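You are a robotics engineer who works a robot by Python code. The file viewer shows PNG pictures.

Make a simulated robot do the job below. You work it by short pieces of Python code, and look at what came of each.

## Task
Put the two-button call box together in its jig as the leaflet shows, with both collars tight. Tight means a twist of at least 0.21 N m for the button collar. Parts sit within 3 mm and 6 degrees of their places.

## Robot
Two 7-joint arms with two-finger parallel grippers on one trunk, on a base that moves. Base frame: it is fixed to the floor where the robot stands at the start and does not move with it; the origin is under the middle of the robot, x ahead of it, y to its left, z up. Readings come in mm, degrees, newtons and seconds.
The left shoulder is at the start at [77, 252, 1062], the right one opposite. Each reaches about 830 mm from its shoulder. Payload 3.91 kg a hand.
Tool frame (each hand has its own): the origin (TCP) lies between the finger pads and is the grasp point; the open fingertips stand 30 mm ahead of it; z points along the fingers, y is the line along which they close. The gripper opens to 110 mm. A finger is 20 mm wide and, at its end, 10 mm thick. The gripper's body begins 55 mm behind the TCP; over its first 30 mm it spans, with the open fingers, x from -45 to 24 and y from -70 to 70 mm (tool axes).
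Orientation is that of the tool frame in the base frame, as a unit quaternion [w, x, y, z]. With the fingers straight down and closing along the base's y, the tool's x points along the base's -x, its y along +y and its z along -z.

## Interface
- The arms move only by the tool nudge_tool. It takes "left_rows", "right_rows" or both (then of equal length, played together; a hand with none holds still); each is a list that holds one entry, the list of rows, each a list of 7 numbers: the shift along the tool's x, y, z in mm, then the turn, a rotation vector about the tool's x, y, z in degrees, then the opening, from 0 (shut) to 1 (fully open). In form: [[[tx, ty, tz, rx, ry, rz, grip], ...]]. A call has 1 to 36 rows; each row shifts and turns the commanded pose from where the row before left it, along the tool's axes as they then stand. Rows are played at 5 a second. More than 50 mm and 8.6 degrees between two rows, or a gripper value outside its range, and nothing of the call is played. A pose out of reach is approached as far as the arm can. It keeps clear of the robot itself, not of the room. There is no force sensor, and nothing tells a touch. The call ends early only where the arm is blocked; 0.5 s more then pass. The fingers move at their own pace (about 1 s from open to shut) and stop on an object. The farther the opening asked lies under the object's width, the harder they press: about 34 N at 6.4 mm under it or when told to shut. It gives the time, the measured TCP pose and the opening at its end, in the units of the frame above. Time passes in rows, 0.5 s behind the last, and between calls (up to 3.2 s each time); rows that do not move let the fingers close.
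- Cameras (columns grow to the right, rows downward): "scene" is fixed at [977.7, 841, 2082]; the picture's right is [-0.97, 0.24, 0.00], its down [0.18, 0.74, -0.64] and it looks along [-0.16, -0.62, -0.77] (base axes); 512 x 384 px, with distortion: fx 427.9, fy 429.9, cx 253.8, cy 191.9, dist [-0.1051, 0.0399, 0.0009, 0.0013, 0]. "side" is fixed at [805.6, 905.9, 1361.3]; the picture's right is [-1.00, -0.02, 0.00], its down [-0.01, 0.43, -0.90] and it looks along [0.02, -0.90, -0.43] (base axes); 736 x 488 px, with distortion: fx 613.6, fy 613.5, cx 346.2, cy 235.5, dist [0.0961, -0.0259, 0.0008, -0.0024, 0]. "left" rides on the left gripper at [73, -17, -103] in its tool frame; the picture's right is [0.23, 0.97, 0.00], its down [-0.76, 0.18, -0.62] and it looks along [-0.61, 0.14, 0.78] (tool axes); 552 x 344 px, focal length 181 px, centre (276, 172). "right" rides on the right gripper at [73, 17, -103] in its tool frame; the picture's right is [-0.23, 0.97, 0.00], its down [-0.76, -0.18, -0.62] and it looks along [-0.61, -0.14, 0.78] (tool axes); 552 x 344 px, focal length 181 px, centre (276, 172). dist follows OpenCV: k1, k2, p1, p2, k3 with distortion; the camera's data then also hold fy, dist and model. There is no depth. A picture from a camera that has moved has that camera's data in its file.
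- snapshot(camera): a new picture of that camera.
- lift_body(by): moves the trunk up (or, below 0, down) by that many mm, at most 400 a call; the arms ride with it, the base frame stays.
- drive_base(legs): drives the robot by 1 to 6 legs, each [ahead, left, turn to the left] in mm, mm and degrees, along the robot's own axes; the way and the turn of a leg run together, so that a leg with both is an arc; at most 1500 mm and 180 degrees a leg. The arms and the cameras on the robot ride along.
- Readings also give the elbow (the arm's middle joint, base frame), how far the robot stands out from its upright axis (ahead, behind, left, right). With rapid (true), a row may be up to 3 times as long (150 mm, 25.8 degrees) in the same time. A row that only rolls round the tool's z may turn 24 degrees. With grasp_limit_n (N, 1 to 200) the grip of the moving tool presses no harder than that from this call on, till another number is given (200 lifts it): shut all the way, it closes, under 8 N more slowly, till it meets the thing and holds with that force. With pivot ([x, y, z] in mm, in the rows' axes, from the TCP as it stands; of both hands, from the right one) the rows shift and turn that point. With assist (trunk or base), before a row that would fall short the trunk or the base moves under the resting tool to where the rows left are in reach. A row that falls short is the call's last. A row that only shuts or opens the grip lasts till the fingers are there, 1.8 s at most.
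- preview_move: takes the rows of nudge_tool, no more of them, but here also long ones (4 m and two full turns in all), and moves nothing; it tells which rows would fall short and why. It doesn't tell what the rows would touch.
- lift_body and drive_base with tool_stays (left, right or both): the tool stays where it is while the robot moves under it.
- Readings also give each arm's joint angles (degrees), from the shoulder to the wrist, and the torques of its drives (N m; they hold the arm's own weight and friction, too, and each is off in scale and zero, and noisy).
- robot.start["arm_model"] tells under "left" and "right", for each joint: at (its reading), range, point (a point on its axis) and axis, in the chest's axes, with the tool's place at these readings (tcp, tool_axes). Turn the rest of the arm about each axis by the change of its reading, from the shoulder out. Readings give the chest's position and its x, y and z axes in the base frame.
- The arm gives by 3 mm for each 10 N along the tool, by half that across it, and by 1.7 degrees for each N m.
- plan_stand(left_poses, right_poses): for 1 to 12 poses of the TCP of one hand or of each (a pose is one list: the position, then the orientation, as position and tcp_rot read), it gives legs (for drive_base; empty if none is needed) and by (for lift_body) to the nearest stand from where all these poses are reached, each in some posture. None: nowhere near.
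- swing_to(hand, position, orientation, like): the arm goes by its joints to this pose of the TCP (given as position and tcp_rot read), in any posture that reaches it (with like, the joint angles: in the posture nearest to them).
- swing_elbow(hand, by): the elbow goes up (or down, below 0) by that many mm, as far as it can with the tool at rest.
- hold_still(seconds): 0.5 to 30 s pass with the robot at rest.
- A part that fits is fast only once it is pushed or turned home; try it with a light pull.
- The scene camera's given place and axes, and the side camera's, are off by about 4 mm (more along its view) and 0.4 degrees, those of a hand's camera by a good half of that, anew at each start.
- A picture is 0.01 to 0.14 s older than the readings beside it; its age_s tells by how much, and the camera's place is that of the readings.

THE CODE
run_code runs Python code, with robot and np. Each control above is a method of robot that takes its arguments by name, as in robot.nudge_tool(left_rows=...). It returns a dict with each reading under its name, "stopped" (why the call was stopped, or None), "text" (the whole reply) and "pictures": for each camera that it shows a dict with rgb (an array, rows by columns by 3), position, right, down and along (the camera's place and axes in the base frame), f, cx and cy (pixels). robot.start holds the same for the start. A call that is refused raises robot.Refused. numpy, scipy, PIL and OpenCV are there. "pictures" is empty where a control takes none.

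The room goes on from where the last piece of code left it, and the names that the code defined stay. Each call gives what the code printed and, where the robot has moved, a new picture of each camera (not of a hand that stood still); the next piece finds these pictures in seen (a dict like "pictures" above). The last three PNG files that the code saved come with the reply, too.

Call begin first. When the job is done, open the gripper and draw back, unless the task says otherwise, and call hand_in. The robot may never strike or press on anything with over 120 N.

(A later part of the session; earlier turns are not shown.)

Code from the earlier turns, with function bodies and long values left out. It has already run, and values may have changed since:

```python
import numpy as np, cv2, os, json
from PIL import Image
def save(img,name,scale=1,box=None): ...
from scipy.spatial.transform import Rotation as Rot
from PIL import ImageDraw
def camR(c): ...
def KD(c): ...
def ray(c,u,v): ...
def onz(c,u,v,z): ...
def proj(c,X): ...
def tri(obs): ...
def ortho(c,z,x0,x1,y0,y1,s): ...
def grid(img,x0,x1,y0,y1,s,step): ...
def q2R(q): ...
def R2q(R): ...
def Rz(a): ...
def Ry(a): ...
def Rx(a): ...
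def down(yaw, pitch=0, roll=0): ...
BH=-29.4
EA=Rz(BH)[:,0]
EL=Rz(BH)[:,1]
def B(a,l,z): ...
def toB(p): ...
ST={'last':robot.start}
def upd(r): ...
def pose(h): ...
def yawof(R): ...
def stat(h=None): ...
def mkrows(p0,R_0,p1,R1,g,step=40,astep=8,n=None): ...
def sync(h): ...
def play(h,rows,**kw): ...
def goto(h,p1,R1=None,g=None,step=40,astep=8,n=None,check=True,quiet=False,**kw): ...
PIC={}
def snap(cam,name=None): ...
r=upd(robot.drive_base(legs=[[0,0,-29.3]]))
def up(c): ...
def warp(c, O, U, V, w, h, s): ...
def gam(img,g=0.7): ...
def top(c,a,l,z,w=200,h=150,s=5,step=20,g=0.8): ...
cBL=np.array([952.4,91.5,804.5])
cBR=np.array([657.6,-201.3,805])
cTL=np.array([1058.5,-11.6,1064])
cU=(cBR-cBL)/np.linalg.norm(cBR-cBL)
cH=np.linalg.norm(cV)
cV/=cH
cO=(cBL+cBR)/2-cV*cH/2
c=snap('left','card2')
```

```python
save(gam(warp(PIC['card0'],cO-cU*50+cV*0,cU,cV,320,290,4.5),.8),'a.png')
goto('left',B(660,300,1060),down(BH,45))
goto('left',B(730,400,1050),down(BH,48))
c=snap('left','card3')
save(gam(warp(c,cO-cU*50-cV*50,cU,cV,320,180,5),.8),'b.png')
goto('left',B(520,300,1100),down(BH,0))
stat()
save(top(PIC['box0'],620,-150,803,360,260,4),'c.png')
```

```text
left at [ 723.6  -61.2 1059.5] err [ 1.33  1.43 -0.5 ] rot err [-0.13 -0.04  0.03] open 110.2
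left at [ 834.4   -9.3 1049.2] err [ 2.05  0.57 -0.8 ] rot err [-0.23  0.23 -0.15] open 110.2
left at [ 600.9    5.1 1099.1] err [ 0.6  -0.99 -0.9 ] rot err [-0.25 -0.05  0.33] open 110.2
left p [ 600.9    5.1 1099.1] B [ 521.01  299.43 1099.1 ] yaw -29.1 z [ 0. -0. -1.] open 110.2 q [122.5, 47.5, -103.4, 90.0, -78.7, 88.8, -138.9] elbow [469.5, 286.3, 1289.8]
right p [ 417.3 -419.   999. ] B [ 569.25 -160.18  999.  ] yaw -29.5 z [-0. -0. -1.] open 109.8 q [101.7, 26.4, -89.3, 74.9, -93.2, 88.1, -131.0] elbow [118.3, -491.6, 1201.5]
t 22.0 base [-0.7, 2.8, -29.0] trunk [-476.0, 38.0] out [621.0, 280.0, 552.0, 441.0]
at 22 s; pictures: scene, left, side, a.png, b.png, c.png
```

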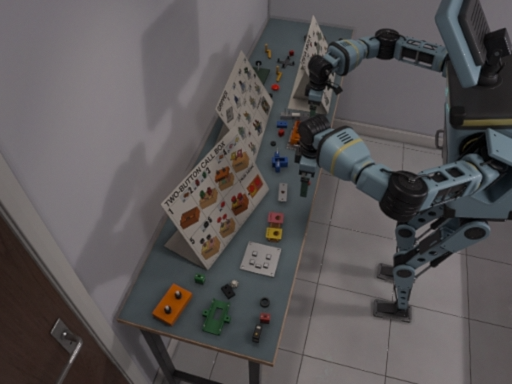

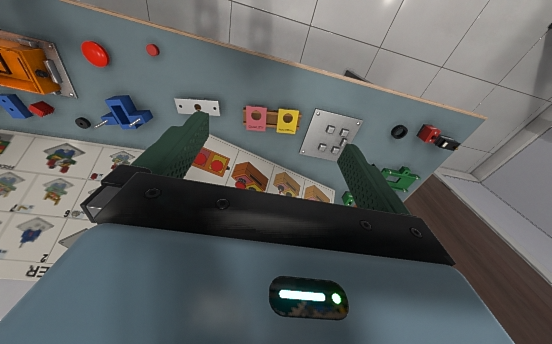

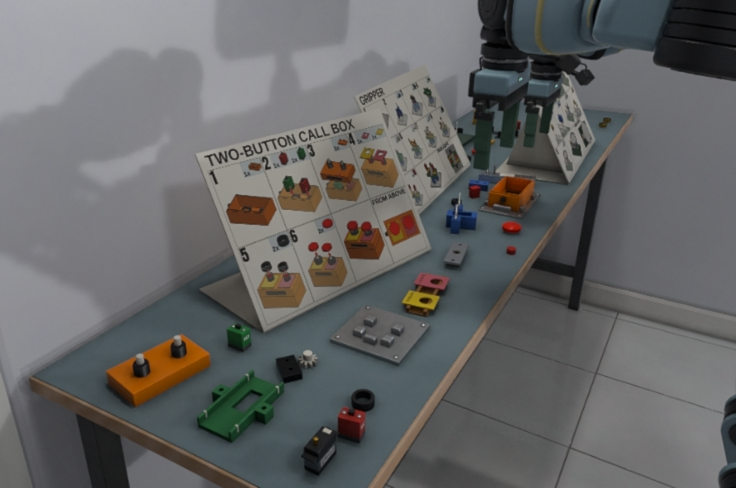

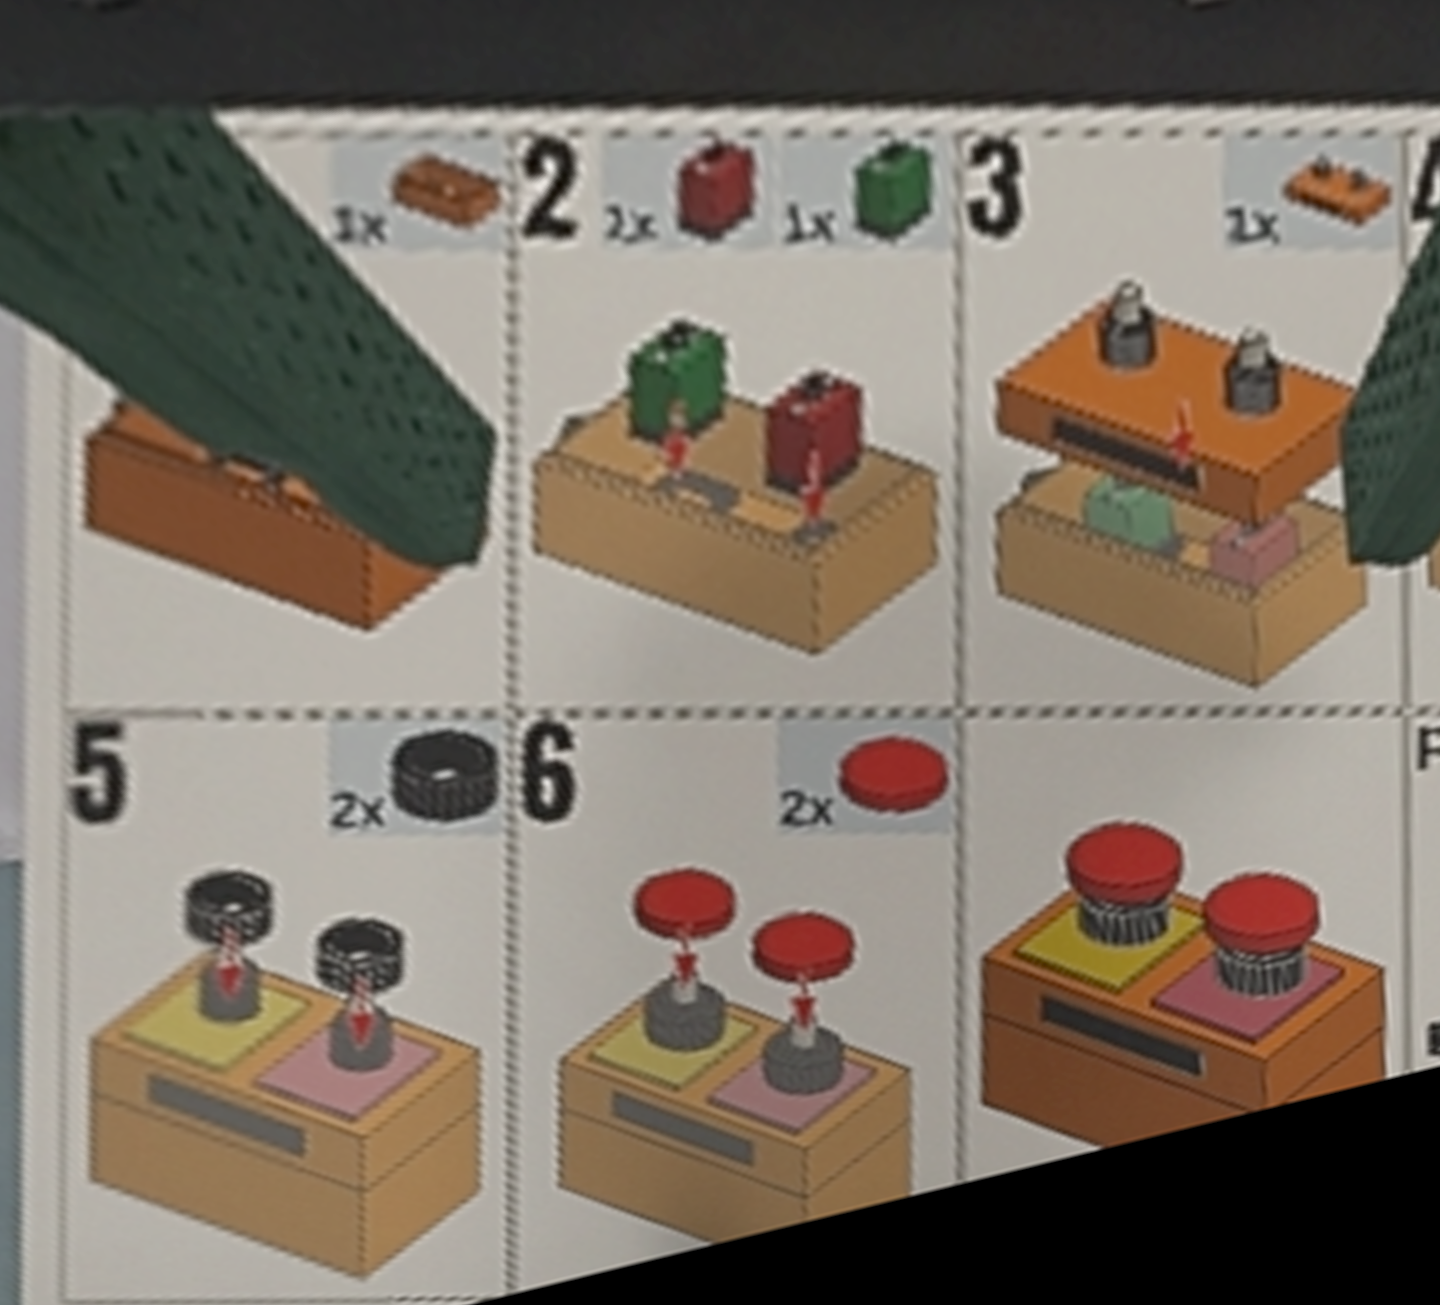

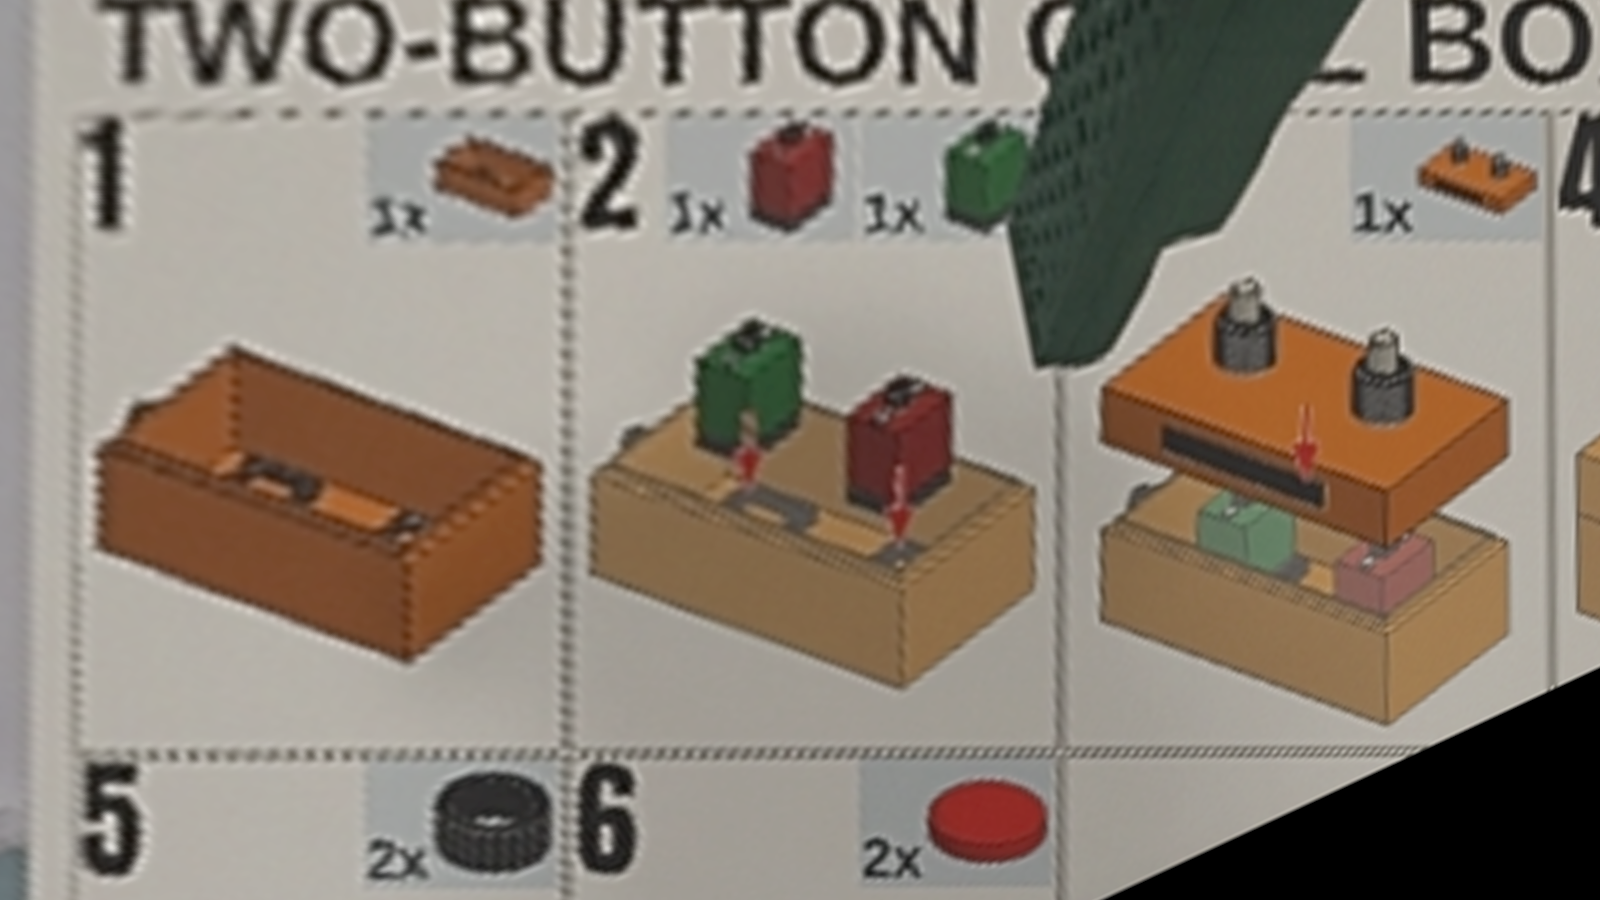

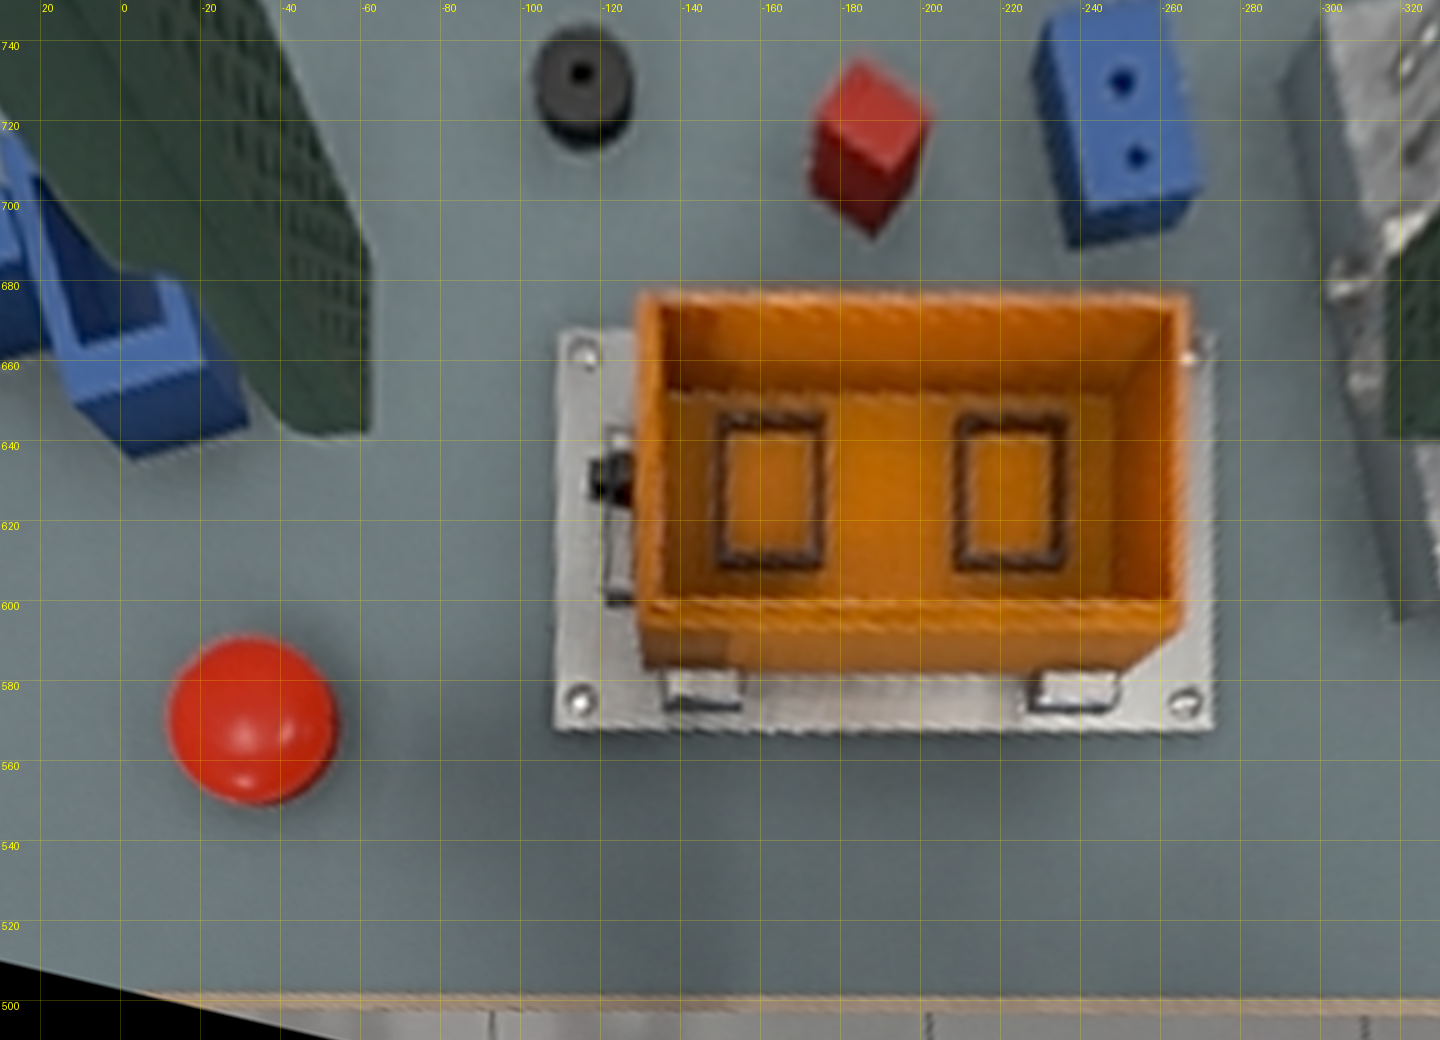

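```python
def baseB():
    x,y,hd=ST['last']['robot x, y, heading'];return toB(np.array([x,y,0.]))[:2],hd-BH
def drive_to(a,l,hd=0,**kw):
    x,y,h0=ST['last']['robot x, y, heading']
    d=Rz(-h0)@(B(a,l,0)-np.array([x,y,0]))
    dh=BH+hd-h0
    if abs(dh)<1: dh=0
    legs=[[float(d[0]),float(d[1]),0]]+([[0,0,float(dh)]] if dh else [])
    r=upd(robot.drive_base(legs=legs,**kw))
    upd(robot.hold_still(seconds=1.0))
    sync('left');sync('right');print('base',baseB());return r
goto('right',B(520,-200,1200),down(BH))
goto('left',B(450,260,1180),down(BH))
drive_to(120,-400)
stat()
goto('right',B(740,-600,1200),down(BH,10))
c=snap('right','s1');save(up(c),'a.png',3);save(top(c,780,-700,803,1000,520,1.5,100),'b.png')
```

```text
right at [ 353.5 -428.8 1198.9] err [-1.35  0.71 -1.1 ] rot err [-0.05  0.25 -0.15] open 109.8
left at [ 520.2    5.3 1181.5] err [ 0.52 -0.31  1.5 ] rot err [-0.22  0.06  0.33] open 110.2
base (array([ 122.97, -406.25]), 0.29999999999999716)
left p [ 426.3 -407.2 1180.3] B [ 571.29 -145.49 1180.3 ] yaw -29.1 z [ 0. -0. -1.] open 110.2 q [130.9, 49.9, -98.7, 103.6, -71.5, 96.6, -126.3] elbow [362.2, -109.0, 1323.7]
right p [ 262.  -842.1 1199.1] B [ 641.65 -605.03 1199.1 ] yaw -29.5 z [-0. -0. -1.] open 109.8 q [122.8, 34.5, -88.1, 84.0, -76.7, 103.1, -128.3] elbow [-23.6, -925.9, 1313.2]
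t 30.5 base [-92.3, -414.3, -29.1] trunk [-479.0, 35.0] out [570.0, 280.0, 558.0, 485.0]
right at [ 348.9 -885.4 1199.8] err [-1.26  0.6  -0.2 ] rot err [ 0.18  0.1  -0.25] open 109.8
at 32 s; pictures: scene, right, left, side, a.png, b.png
```

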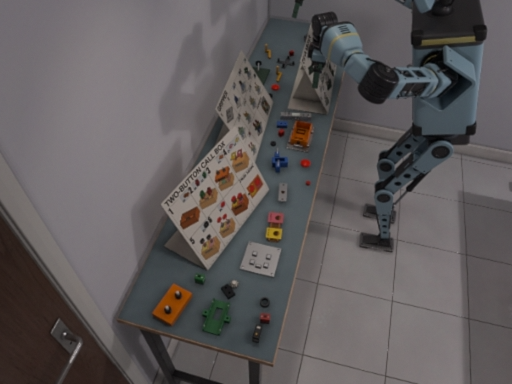

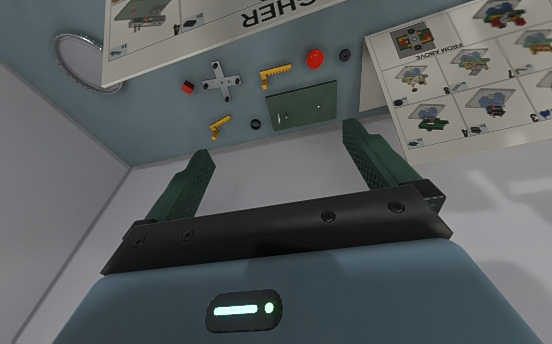

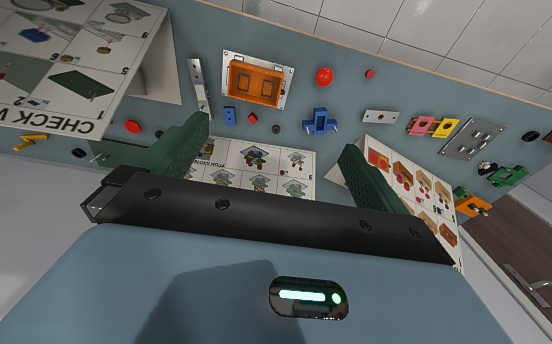

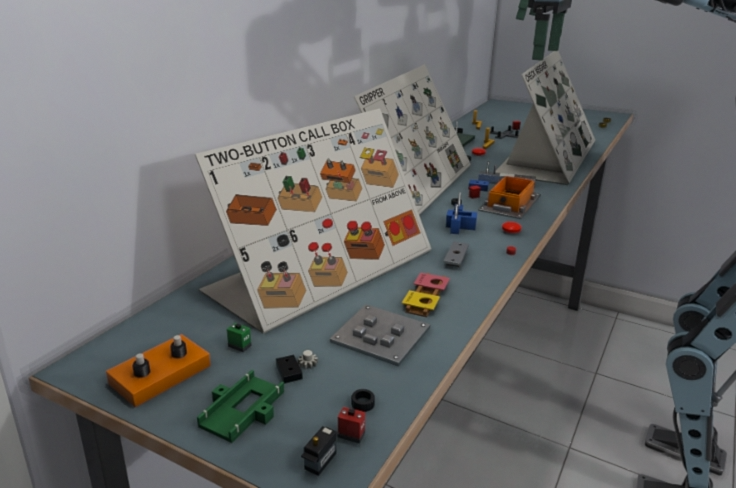

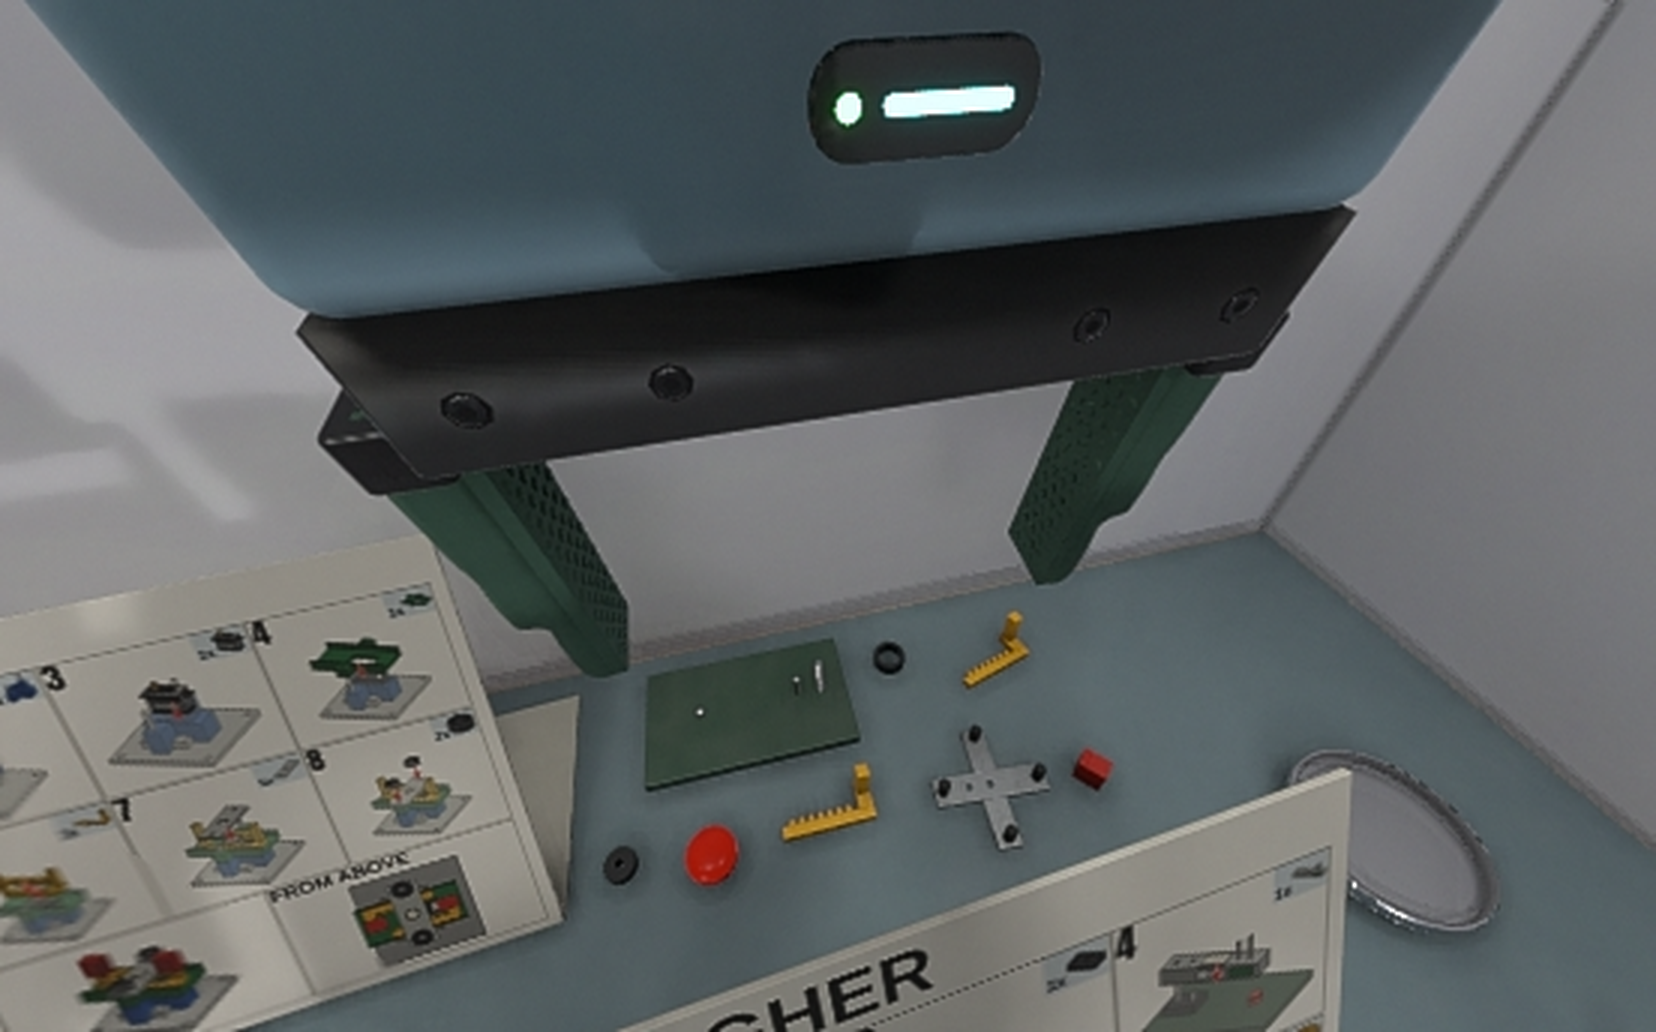

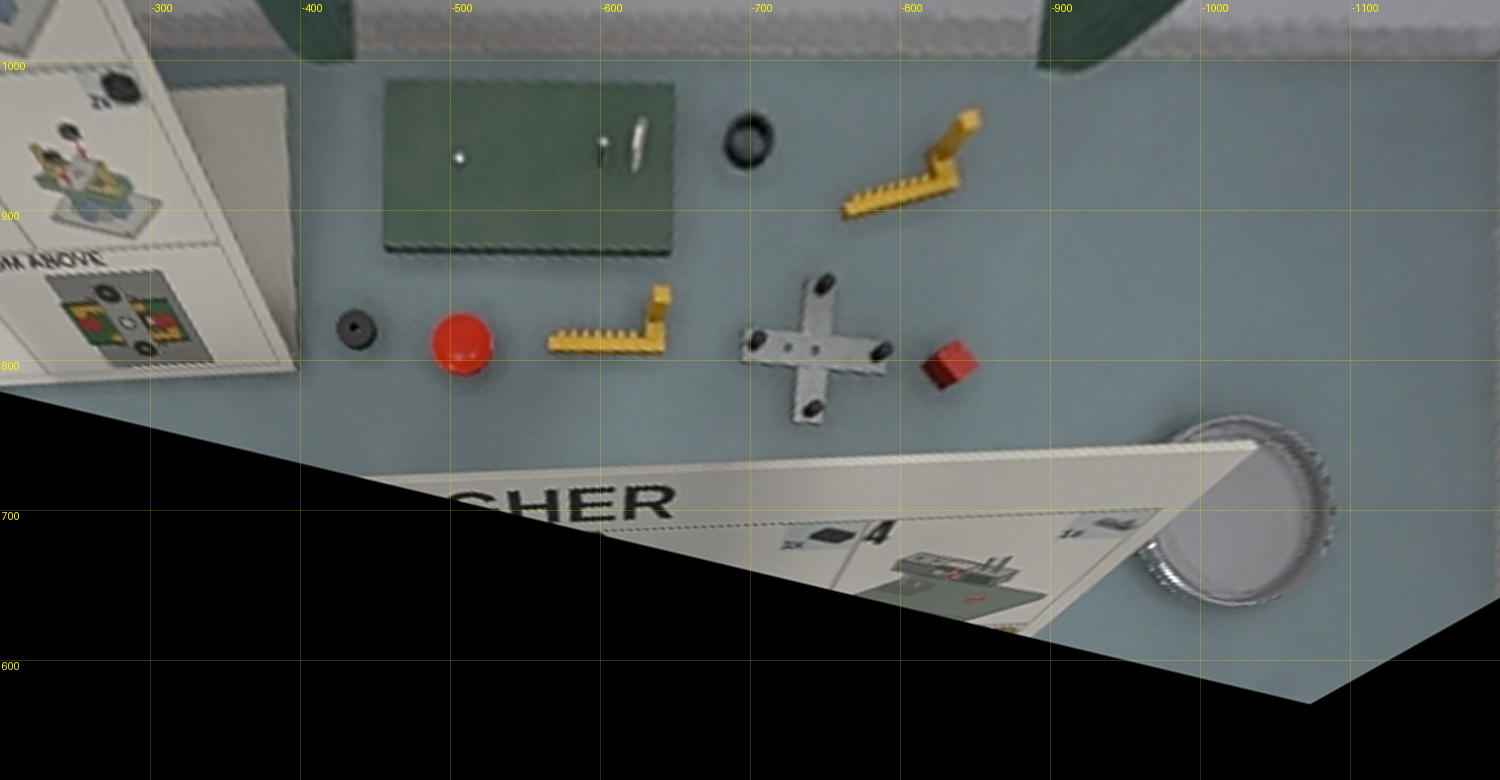

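```python
goto('right',B(480,-640,1200),down(BH,10))
cal=[]
def calview(h,a,l,z,yaw,pitch=0,roll=0):
    goto(h,B(a,l,z),down(BH+yaw,pitch,roll),quiet=True)
    upd(robot.hold_still(seconds=0.8))
    c=snap(h);c['h']=h;cal.append(c);print(len(cal)-1,toB(c['tcp'][0]),ST['last'][h+'_joint angles'],toB(np.array(ST['last'][h+'_elbow'])))
    return c
goto('left',B(600,-150,1050),down(BH))
calview('left',615,-180,920,0)
calview('left',600,-170,980,-25)
calview('left',610,-170,930,45)
calview('left',620,-170,930,90)
ims=[cv2.resize(up(c),None,fx=1.5,fy=1.5,interpolation=cv2.INTER_CUBIC) for c in cal]
save(np.vstack([np.hstack(ims[:2]),np.hstack(ims[2:4])]),'a.png')
```

```text
right at [ 102.5 -792.3 1199.8] err [-1.5   0.91 -0.2 ] rot err [ 0.01 -0.09 -0.26] open 109.8
left at [ 448.6 -424.4 1050.6] err [-0.49  0.82  0.6 ] rot err [-0.05  0.25 -0.15] open 110.2
0 [ 616.23 -179.4   920.3 ] [103.7, 39.9, -108.3, 94.0, -92.4, 70.8, -125.8] [ 423.89   37.29 1212.  ]
1 [ 600.94 -169.99  979.7 ] [111.0, 44.3, -107.4, 101.2, -88.8, 76.2, -149.2] [ 408.1    61.22 1244.2 ]
2 [ 610.95 -168.6   927.5 ] [106.5, 41.7, -110.0, 96.2, -91.3, 70.8, -80.9] [ 415.52   48.87 1218.6 ]
3 [ 621.44 -169.91  929.5 ] [105.1, 41.0, -107.9, 93.5, -91.2, 72.0, -37.6] [ 421.31   44.1  1213.7 ]
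at 45 s; pictures: scene, right, left, side, a.png
```

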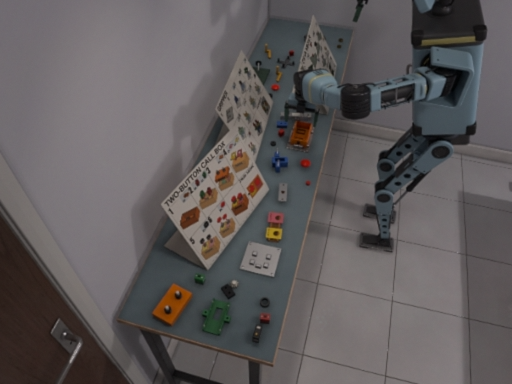

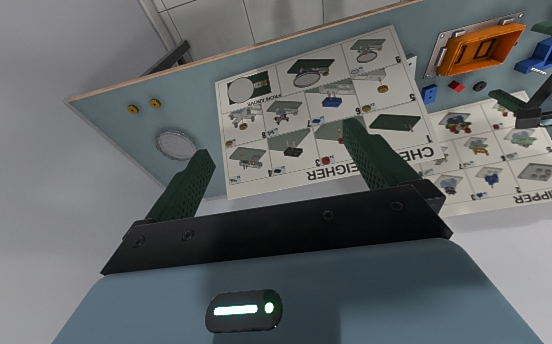

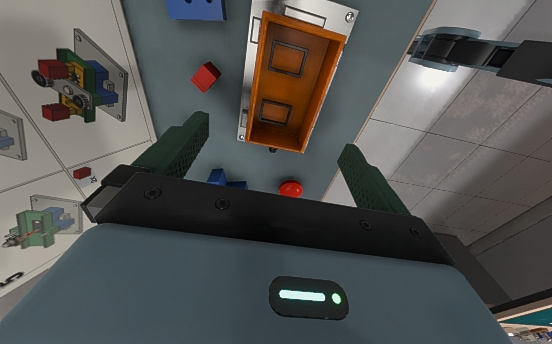

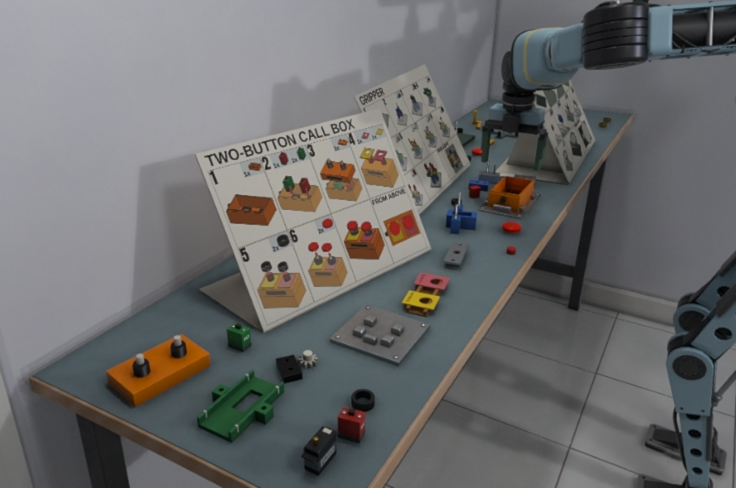

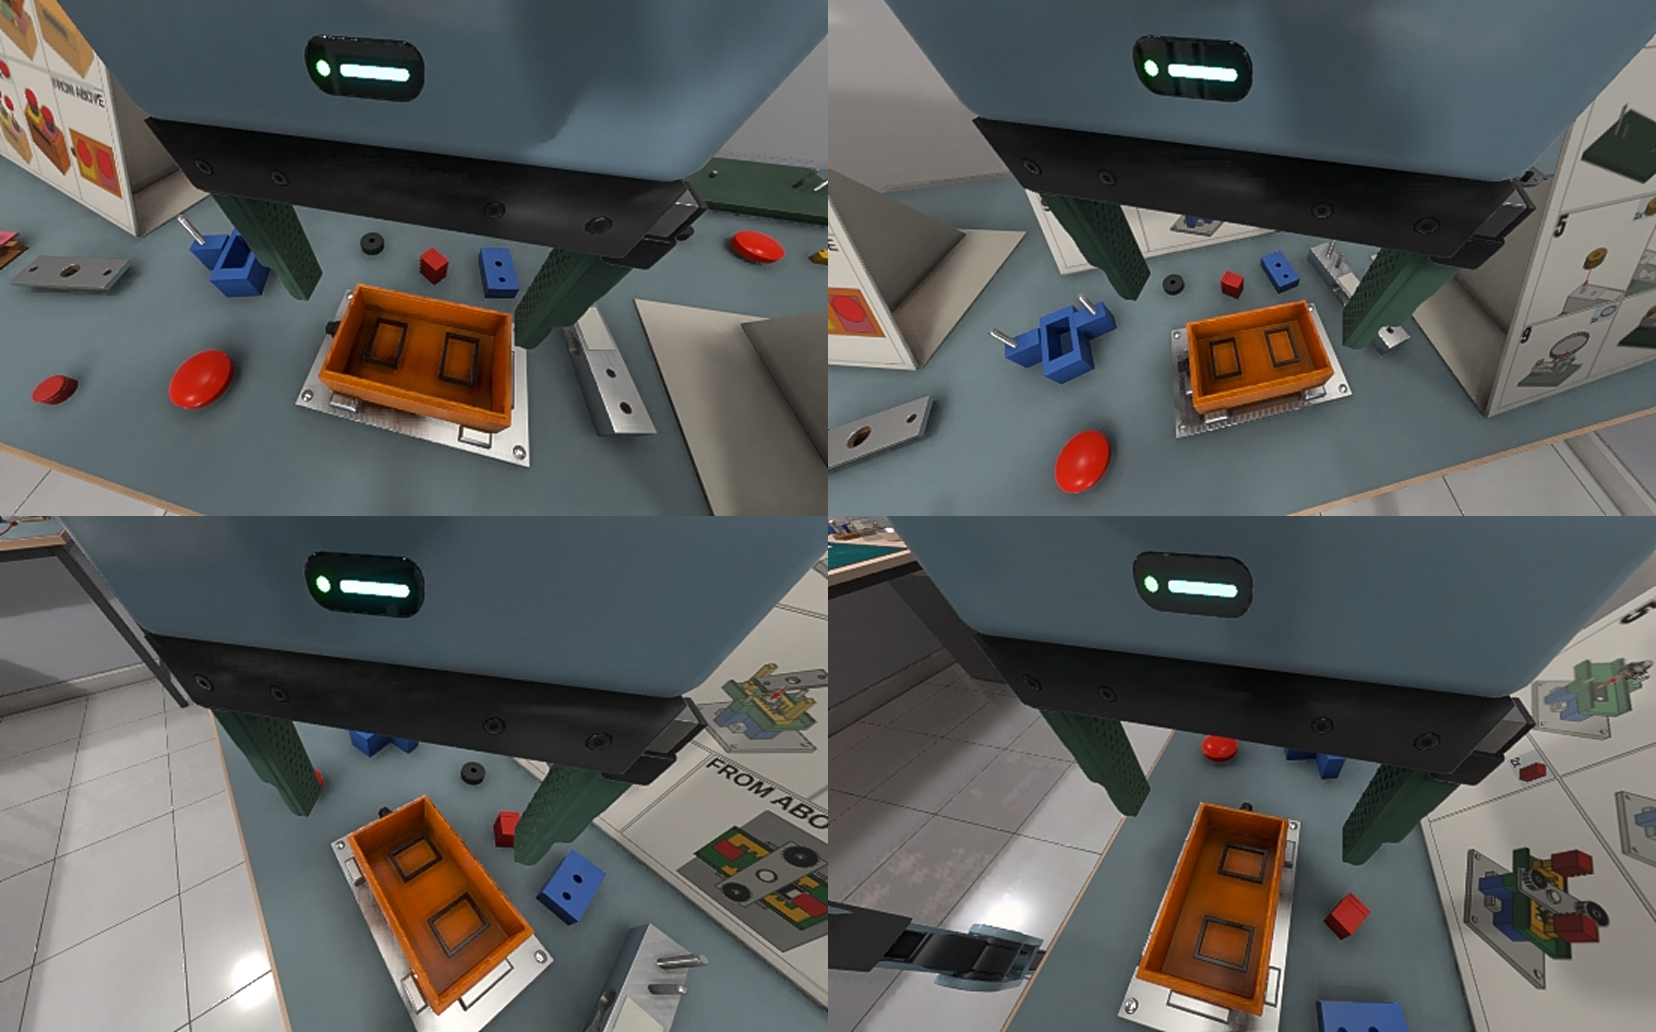

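```python
calview('left',620,-170,930,135)
calview('left',625,-180,920,180)
calview('left',640,-180,980,225)
calview('left',630,-160,900,270)
calview('left',600,-180,1000,120)
calview('left',635,-192,895,0)
ims=[top(c,640,-180,812,220,220,2.4,0) for c in cal]
ims+=[ims[0]*0]*2
save(np.vstack([np.hstack(ims[i:i+3]) for i in (0,3,6,9)]),'a.png')
save(top(cal[-1],620,-192,812,190,130,8,10),'b.png')
for c in cal:
    p,R=c['tcp'];print((np.array(c['position'])-p)@R, np.degrees(Rot.from_matrix(R.T@camR(c).T).as_rotvec()))
```

```text
4 [ 621.46 -170.14  929.7 ] [104.8, 41.0, -107.7, 93.6, -91.5, 71.9, 7.5] [ 421.31   44.1  1213.7 ]
5 [ 625.93 -179.09  918.3 ] [103.9, 39.0, -107.9, 91.8, -91.8, 71.2, 53.1] [ 426.34   35.58 1206.8 ]
6 [ 640.05 -178.48  978.7 ] [109.0, 39.0, -105.4, 90.8, -87.3, 76.7, 95.9] [ 426.57   33.75 1233.9 ]
7 [ 631.68 -159.56  898.4 ] [101.8, 39.9, -108.9, 88.8, -92.2, 68.8, 139.5] [ 423.88   41.99 1200.2 ]
8 [ 601.27 -178.52  998.1 ] [112.1, 43.6, -105.1, 101.6, -87.3, 78.9, -3.0] [ 412.34   56.96 1247.5 ]
9 [ 636.   -190.86  894.3 ] [101.4, 35.2, -108.7, 86.7, -91.9, 69.0, -127.7] [ 436.53   15.26 1198.5 ]
[  73.44  -17.75 -101.21] [-32.57 -25.71  73.76]
[  71.83  -18.6  -101.51] [-32.56 -25.76  73.79]
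[  75.02  -19.57 -103.06] [-32.35 -25.71  73.82]
[  74.94  -18.07 -102.09] [-32.52 -25.91  73.72]
[  72.79  -17.6  -100.56] [-32.56 -25.72  73.7 ]
[  72.75  -15.86 -101.04] [-32.51 -25.73  73.64]
[  71.53  -15.22 -100.81] [-32.48 -25.85  73.71]
[  71.87  -16.74 -102.4 ] [-32.55 -25.83  73.6 ]
[  74.41  -15.65 -102.6 ] [-32.64 -25.87  73.84]
[  72.54  -19.09 -101.7 ] [-32.52 -25.64  73.7 ]
at 63 s; pictures: scene, left, side, b.png
```

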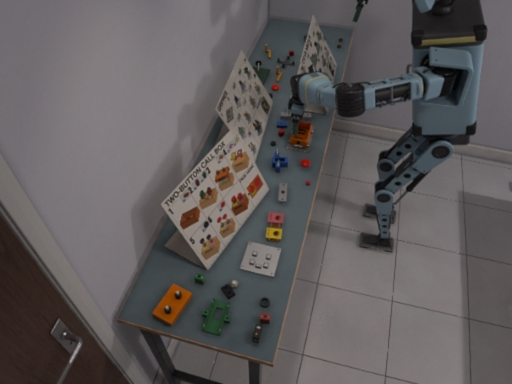

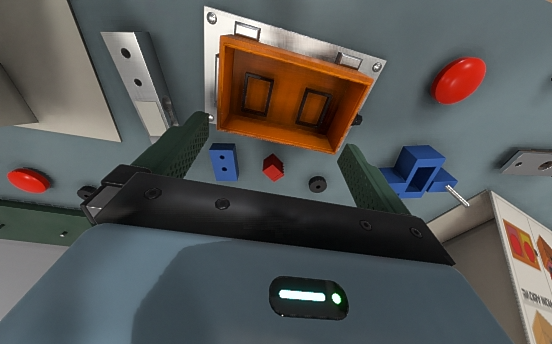

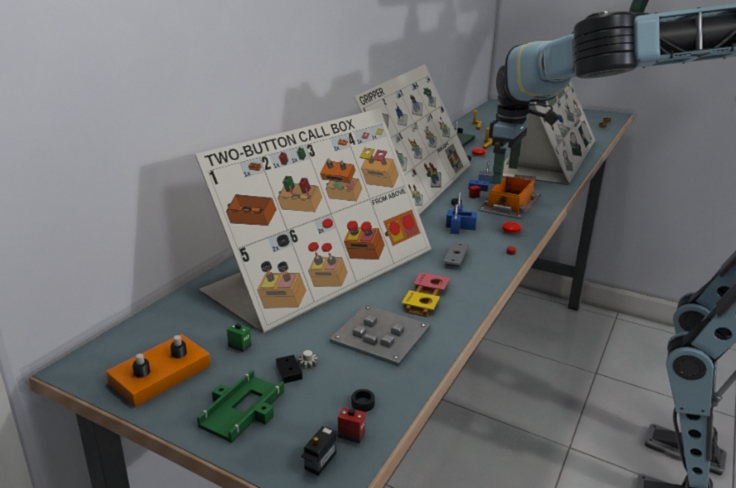

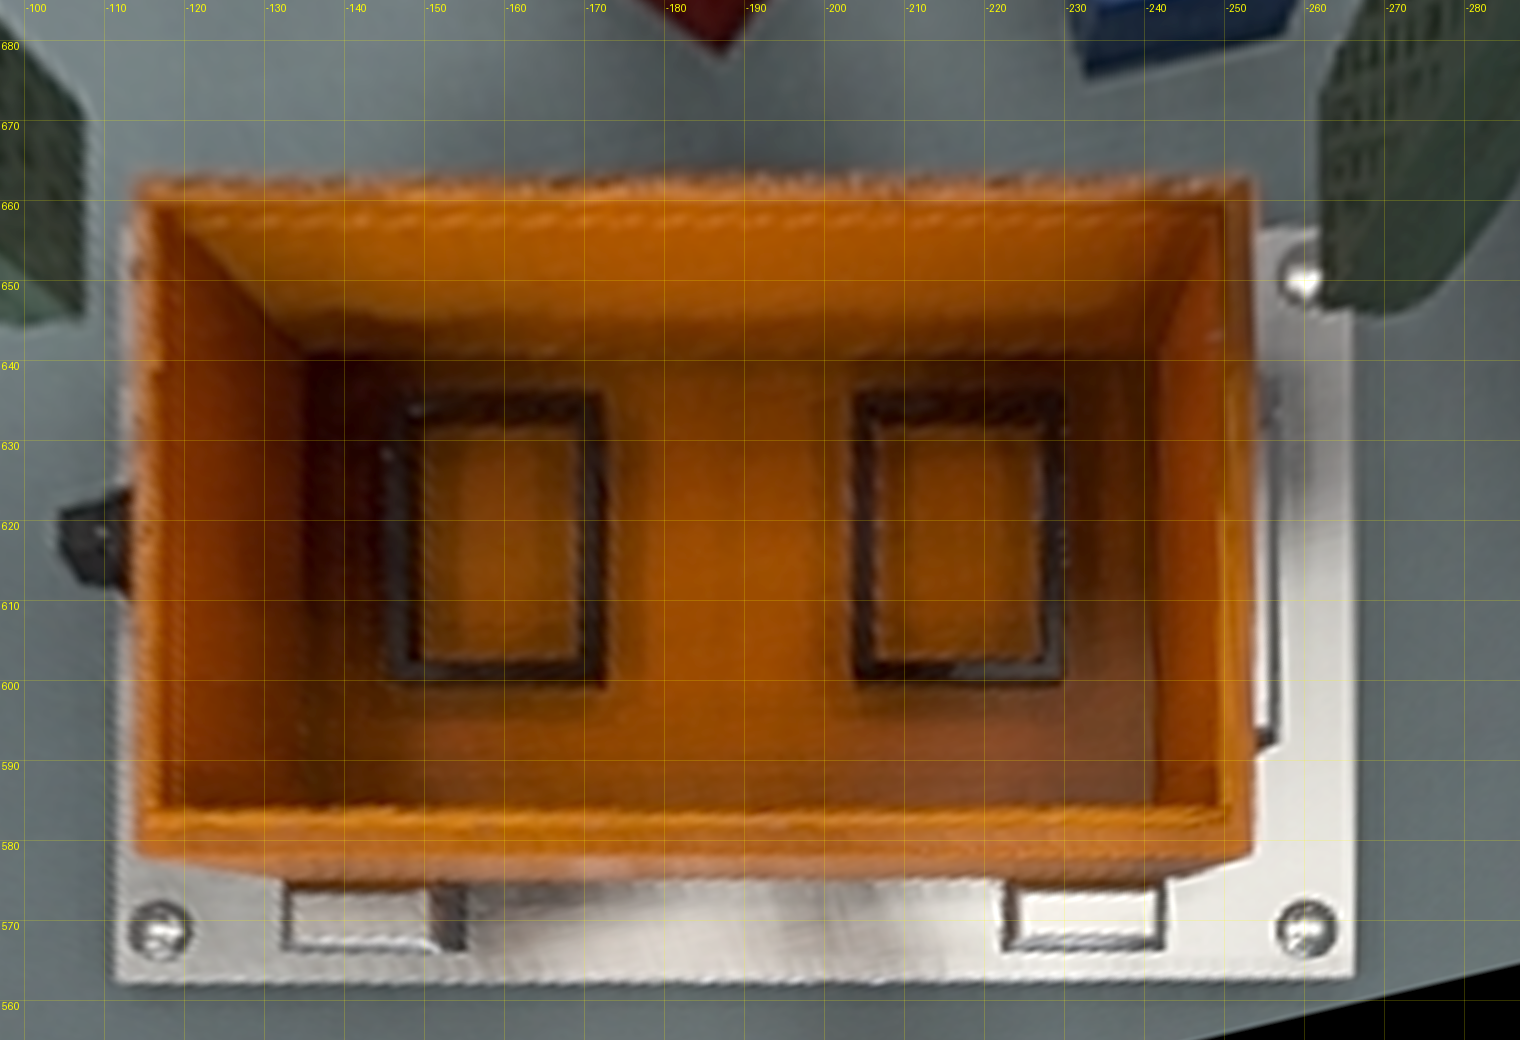

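```python
ims=[top(c,640,-180,812,220,220,1.9,0) for c in cal]
ims+=[ims[0]*0]*2
save(np.vstack([np.hstack(ims[i:i+4]) for i in (0,4,8)]),'a.png')
r=robot.snapshot(camera='left');print(r['text']);print({k:v for k,v in r['pictures']['left'].items() if k!='rgb'})
for i in range(5):
    r=upd(robot.hold_still(seconds=0.5));c=robot.snapshot(camera='left')['pictures']['left']
    print(r['left_position'],r['left_tcp_rot'],c['position'],c['right'])
```

```text
taken
{'position': array([ 388.2, -459.7,  996.3]), 'right': array([ 0.27,  0.96, -0.  ]), 'down': array([ 0.76, -0.22,  0.62]), 'along': array([ 0.6 , -0.17, -0.79]), 'f': 181.1, 'cx': 276.0, 'cy': 172.0, 'age_s': 0.037}
[460.5, -478.5, 894.3] [-0.002, 0.252, 0.968, -0.001] [ 388.3 -459.7  996.3] [ 0.27  0.96 -0.  ]
[460.5, -478.5, 894.3] [-0.002, 0.252, 0.968, -0.001] [ 388.3 -459.7  996.3] [ 0.27  0.96 -0.  ]
[460.4, -478.5, 894.3] [-0.002, 0.252, 0.968, -0.001] [ 388.2 -459.7  996.3] [ 0.27  0.96 -0.  ]
[460.4, -478.5, 894.3] [-0.002, 0.252, 0.968, -0.001] [ 388.2 -459.7  996.3] [ 0.27  0.96 -0.  ]
[460.4, -478.5, 894.3] [-0.002, 0.252, 0.968, -0.001] [ 388.2 -459.7  996.3] [ 0.27  0.96 -0.  ]
at 66 s; pictures: scene, side, a.png
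```

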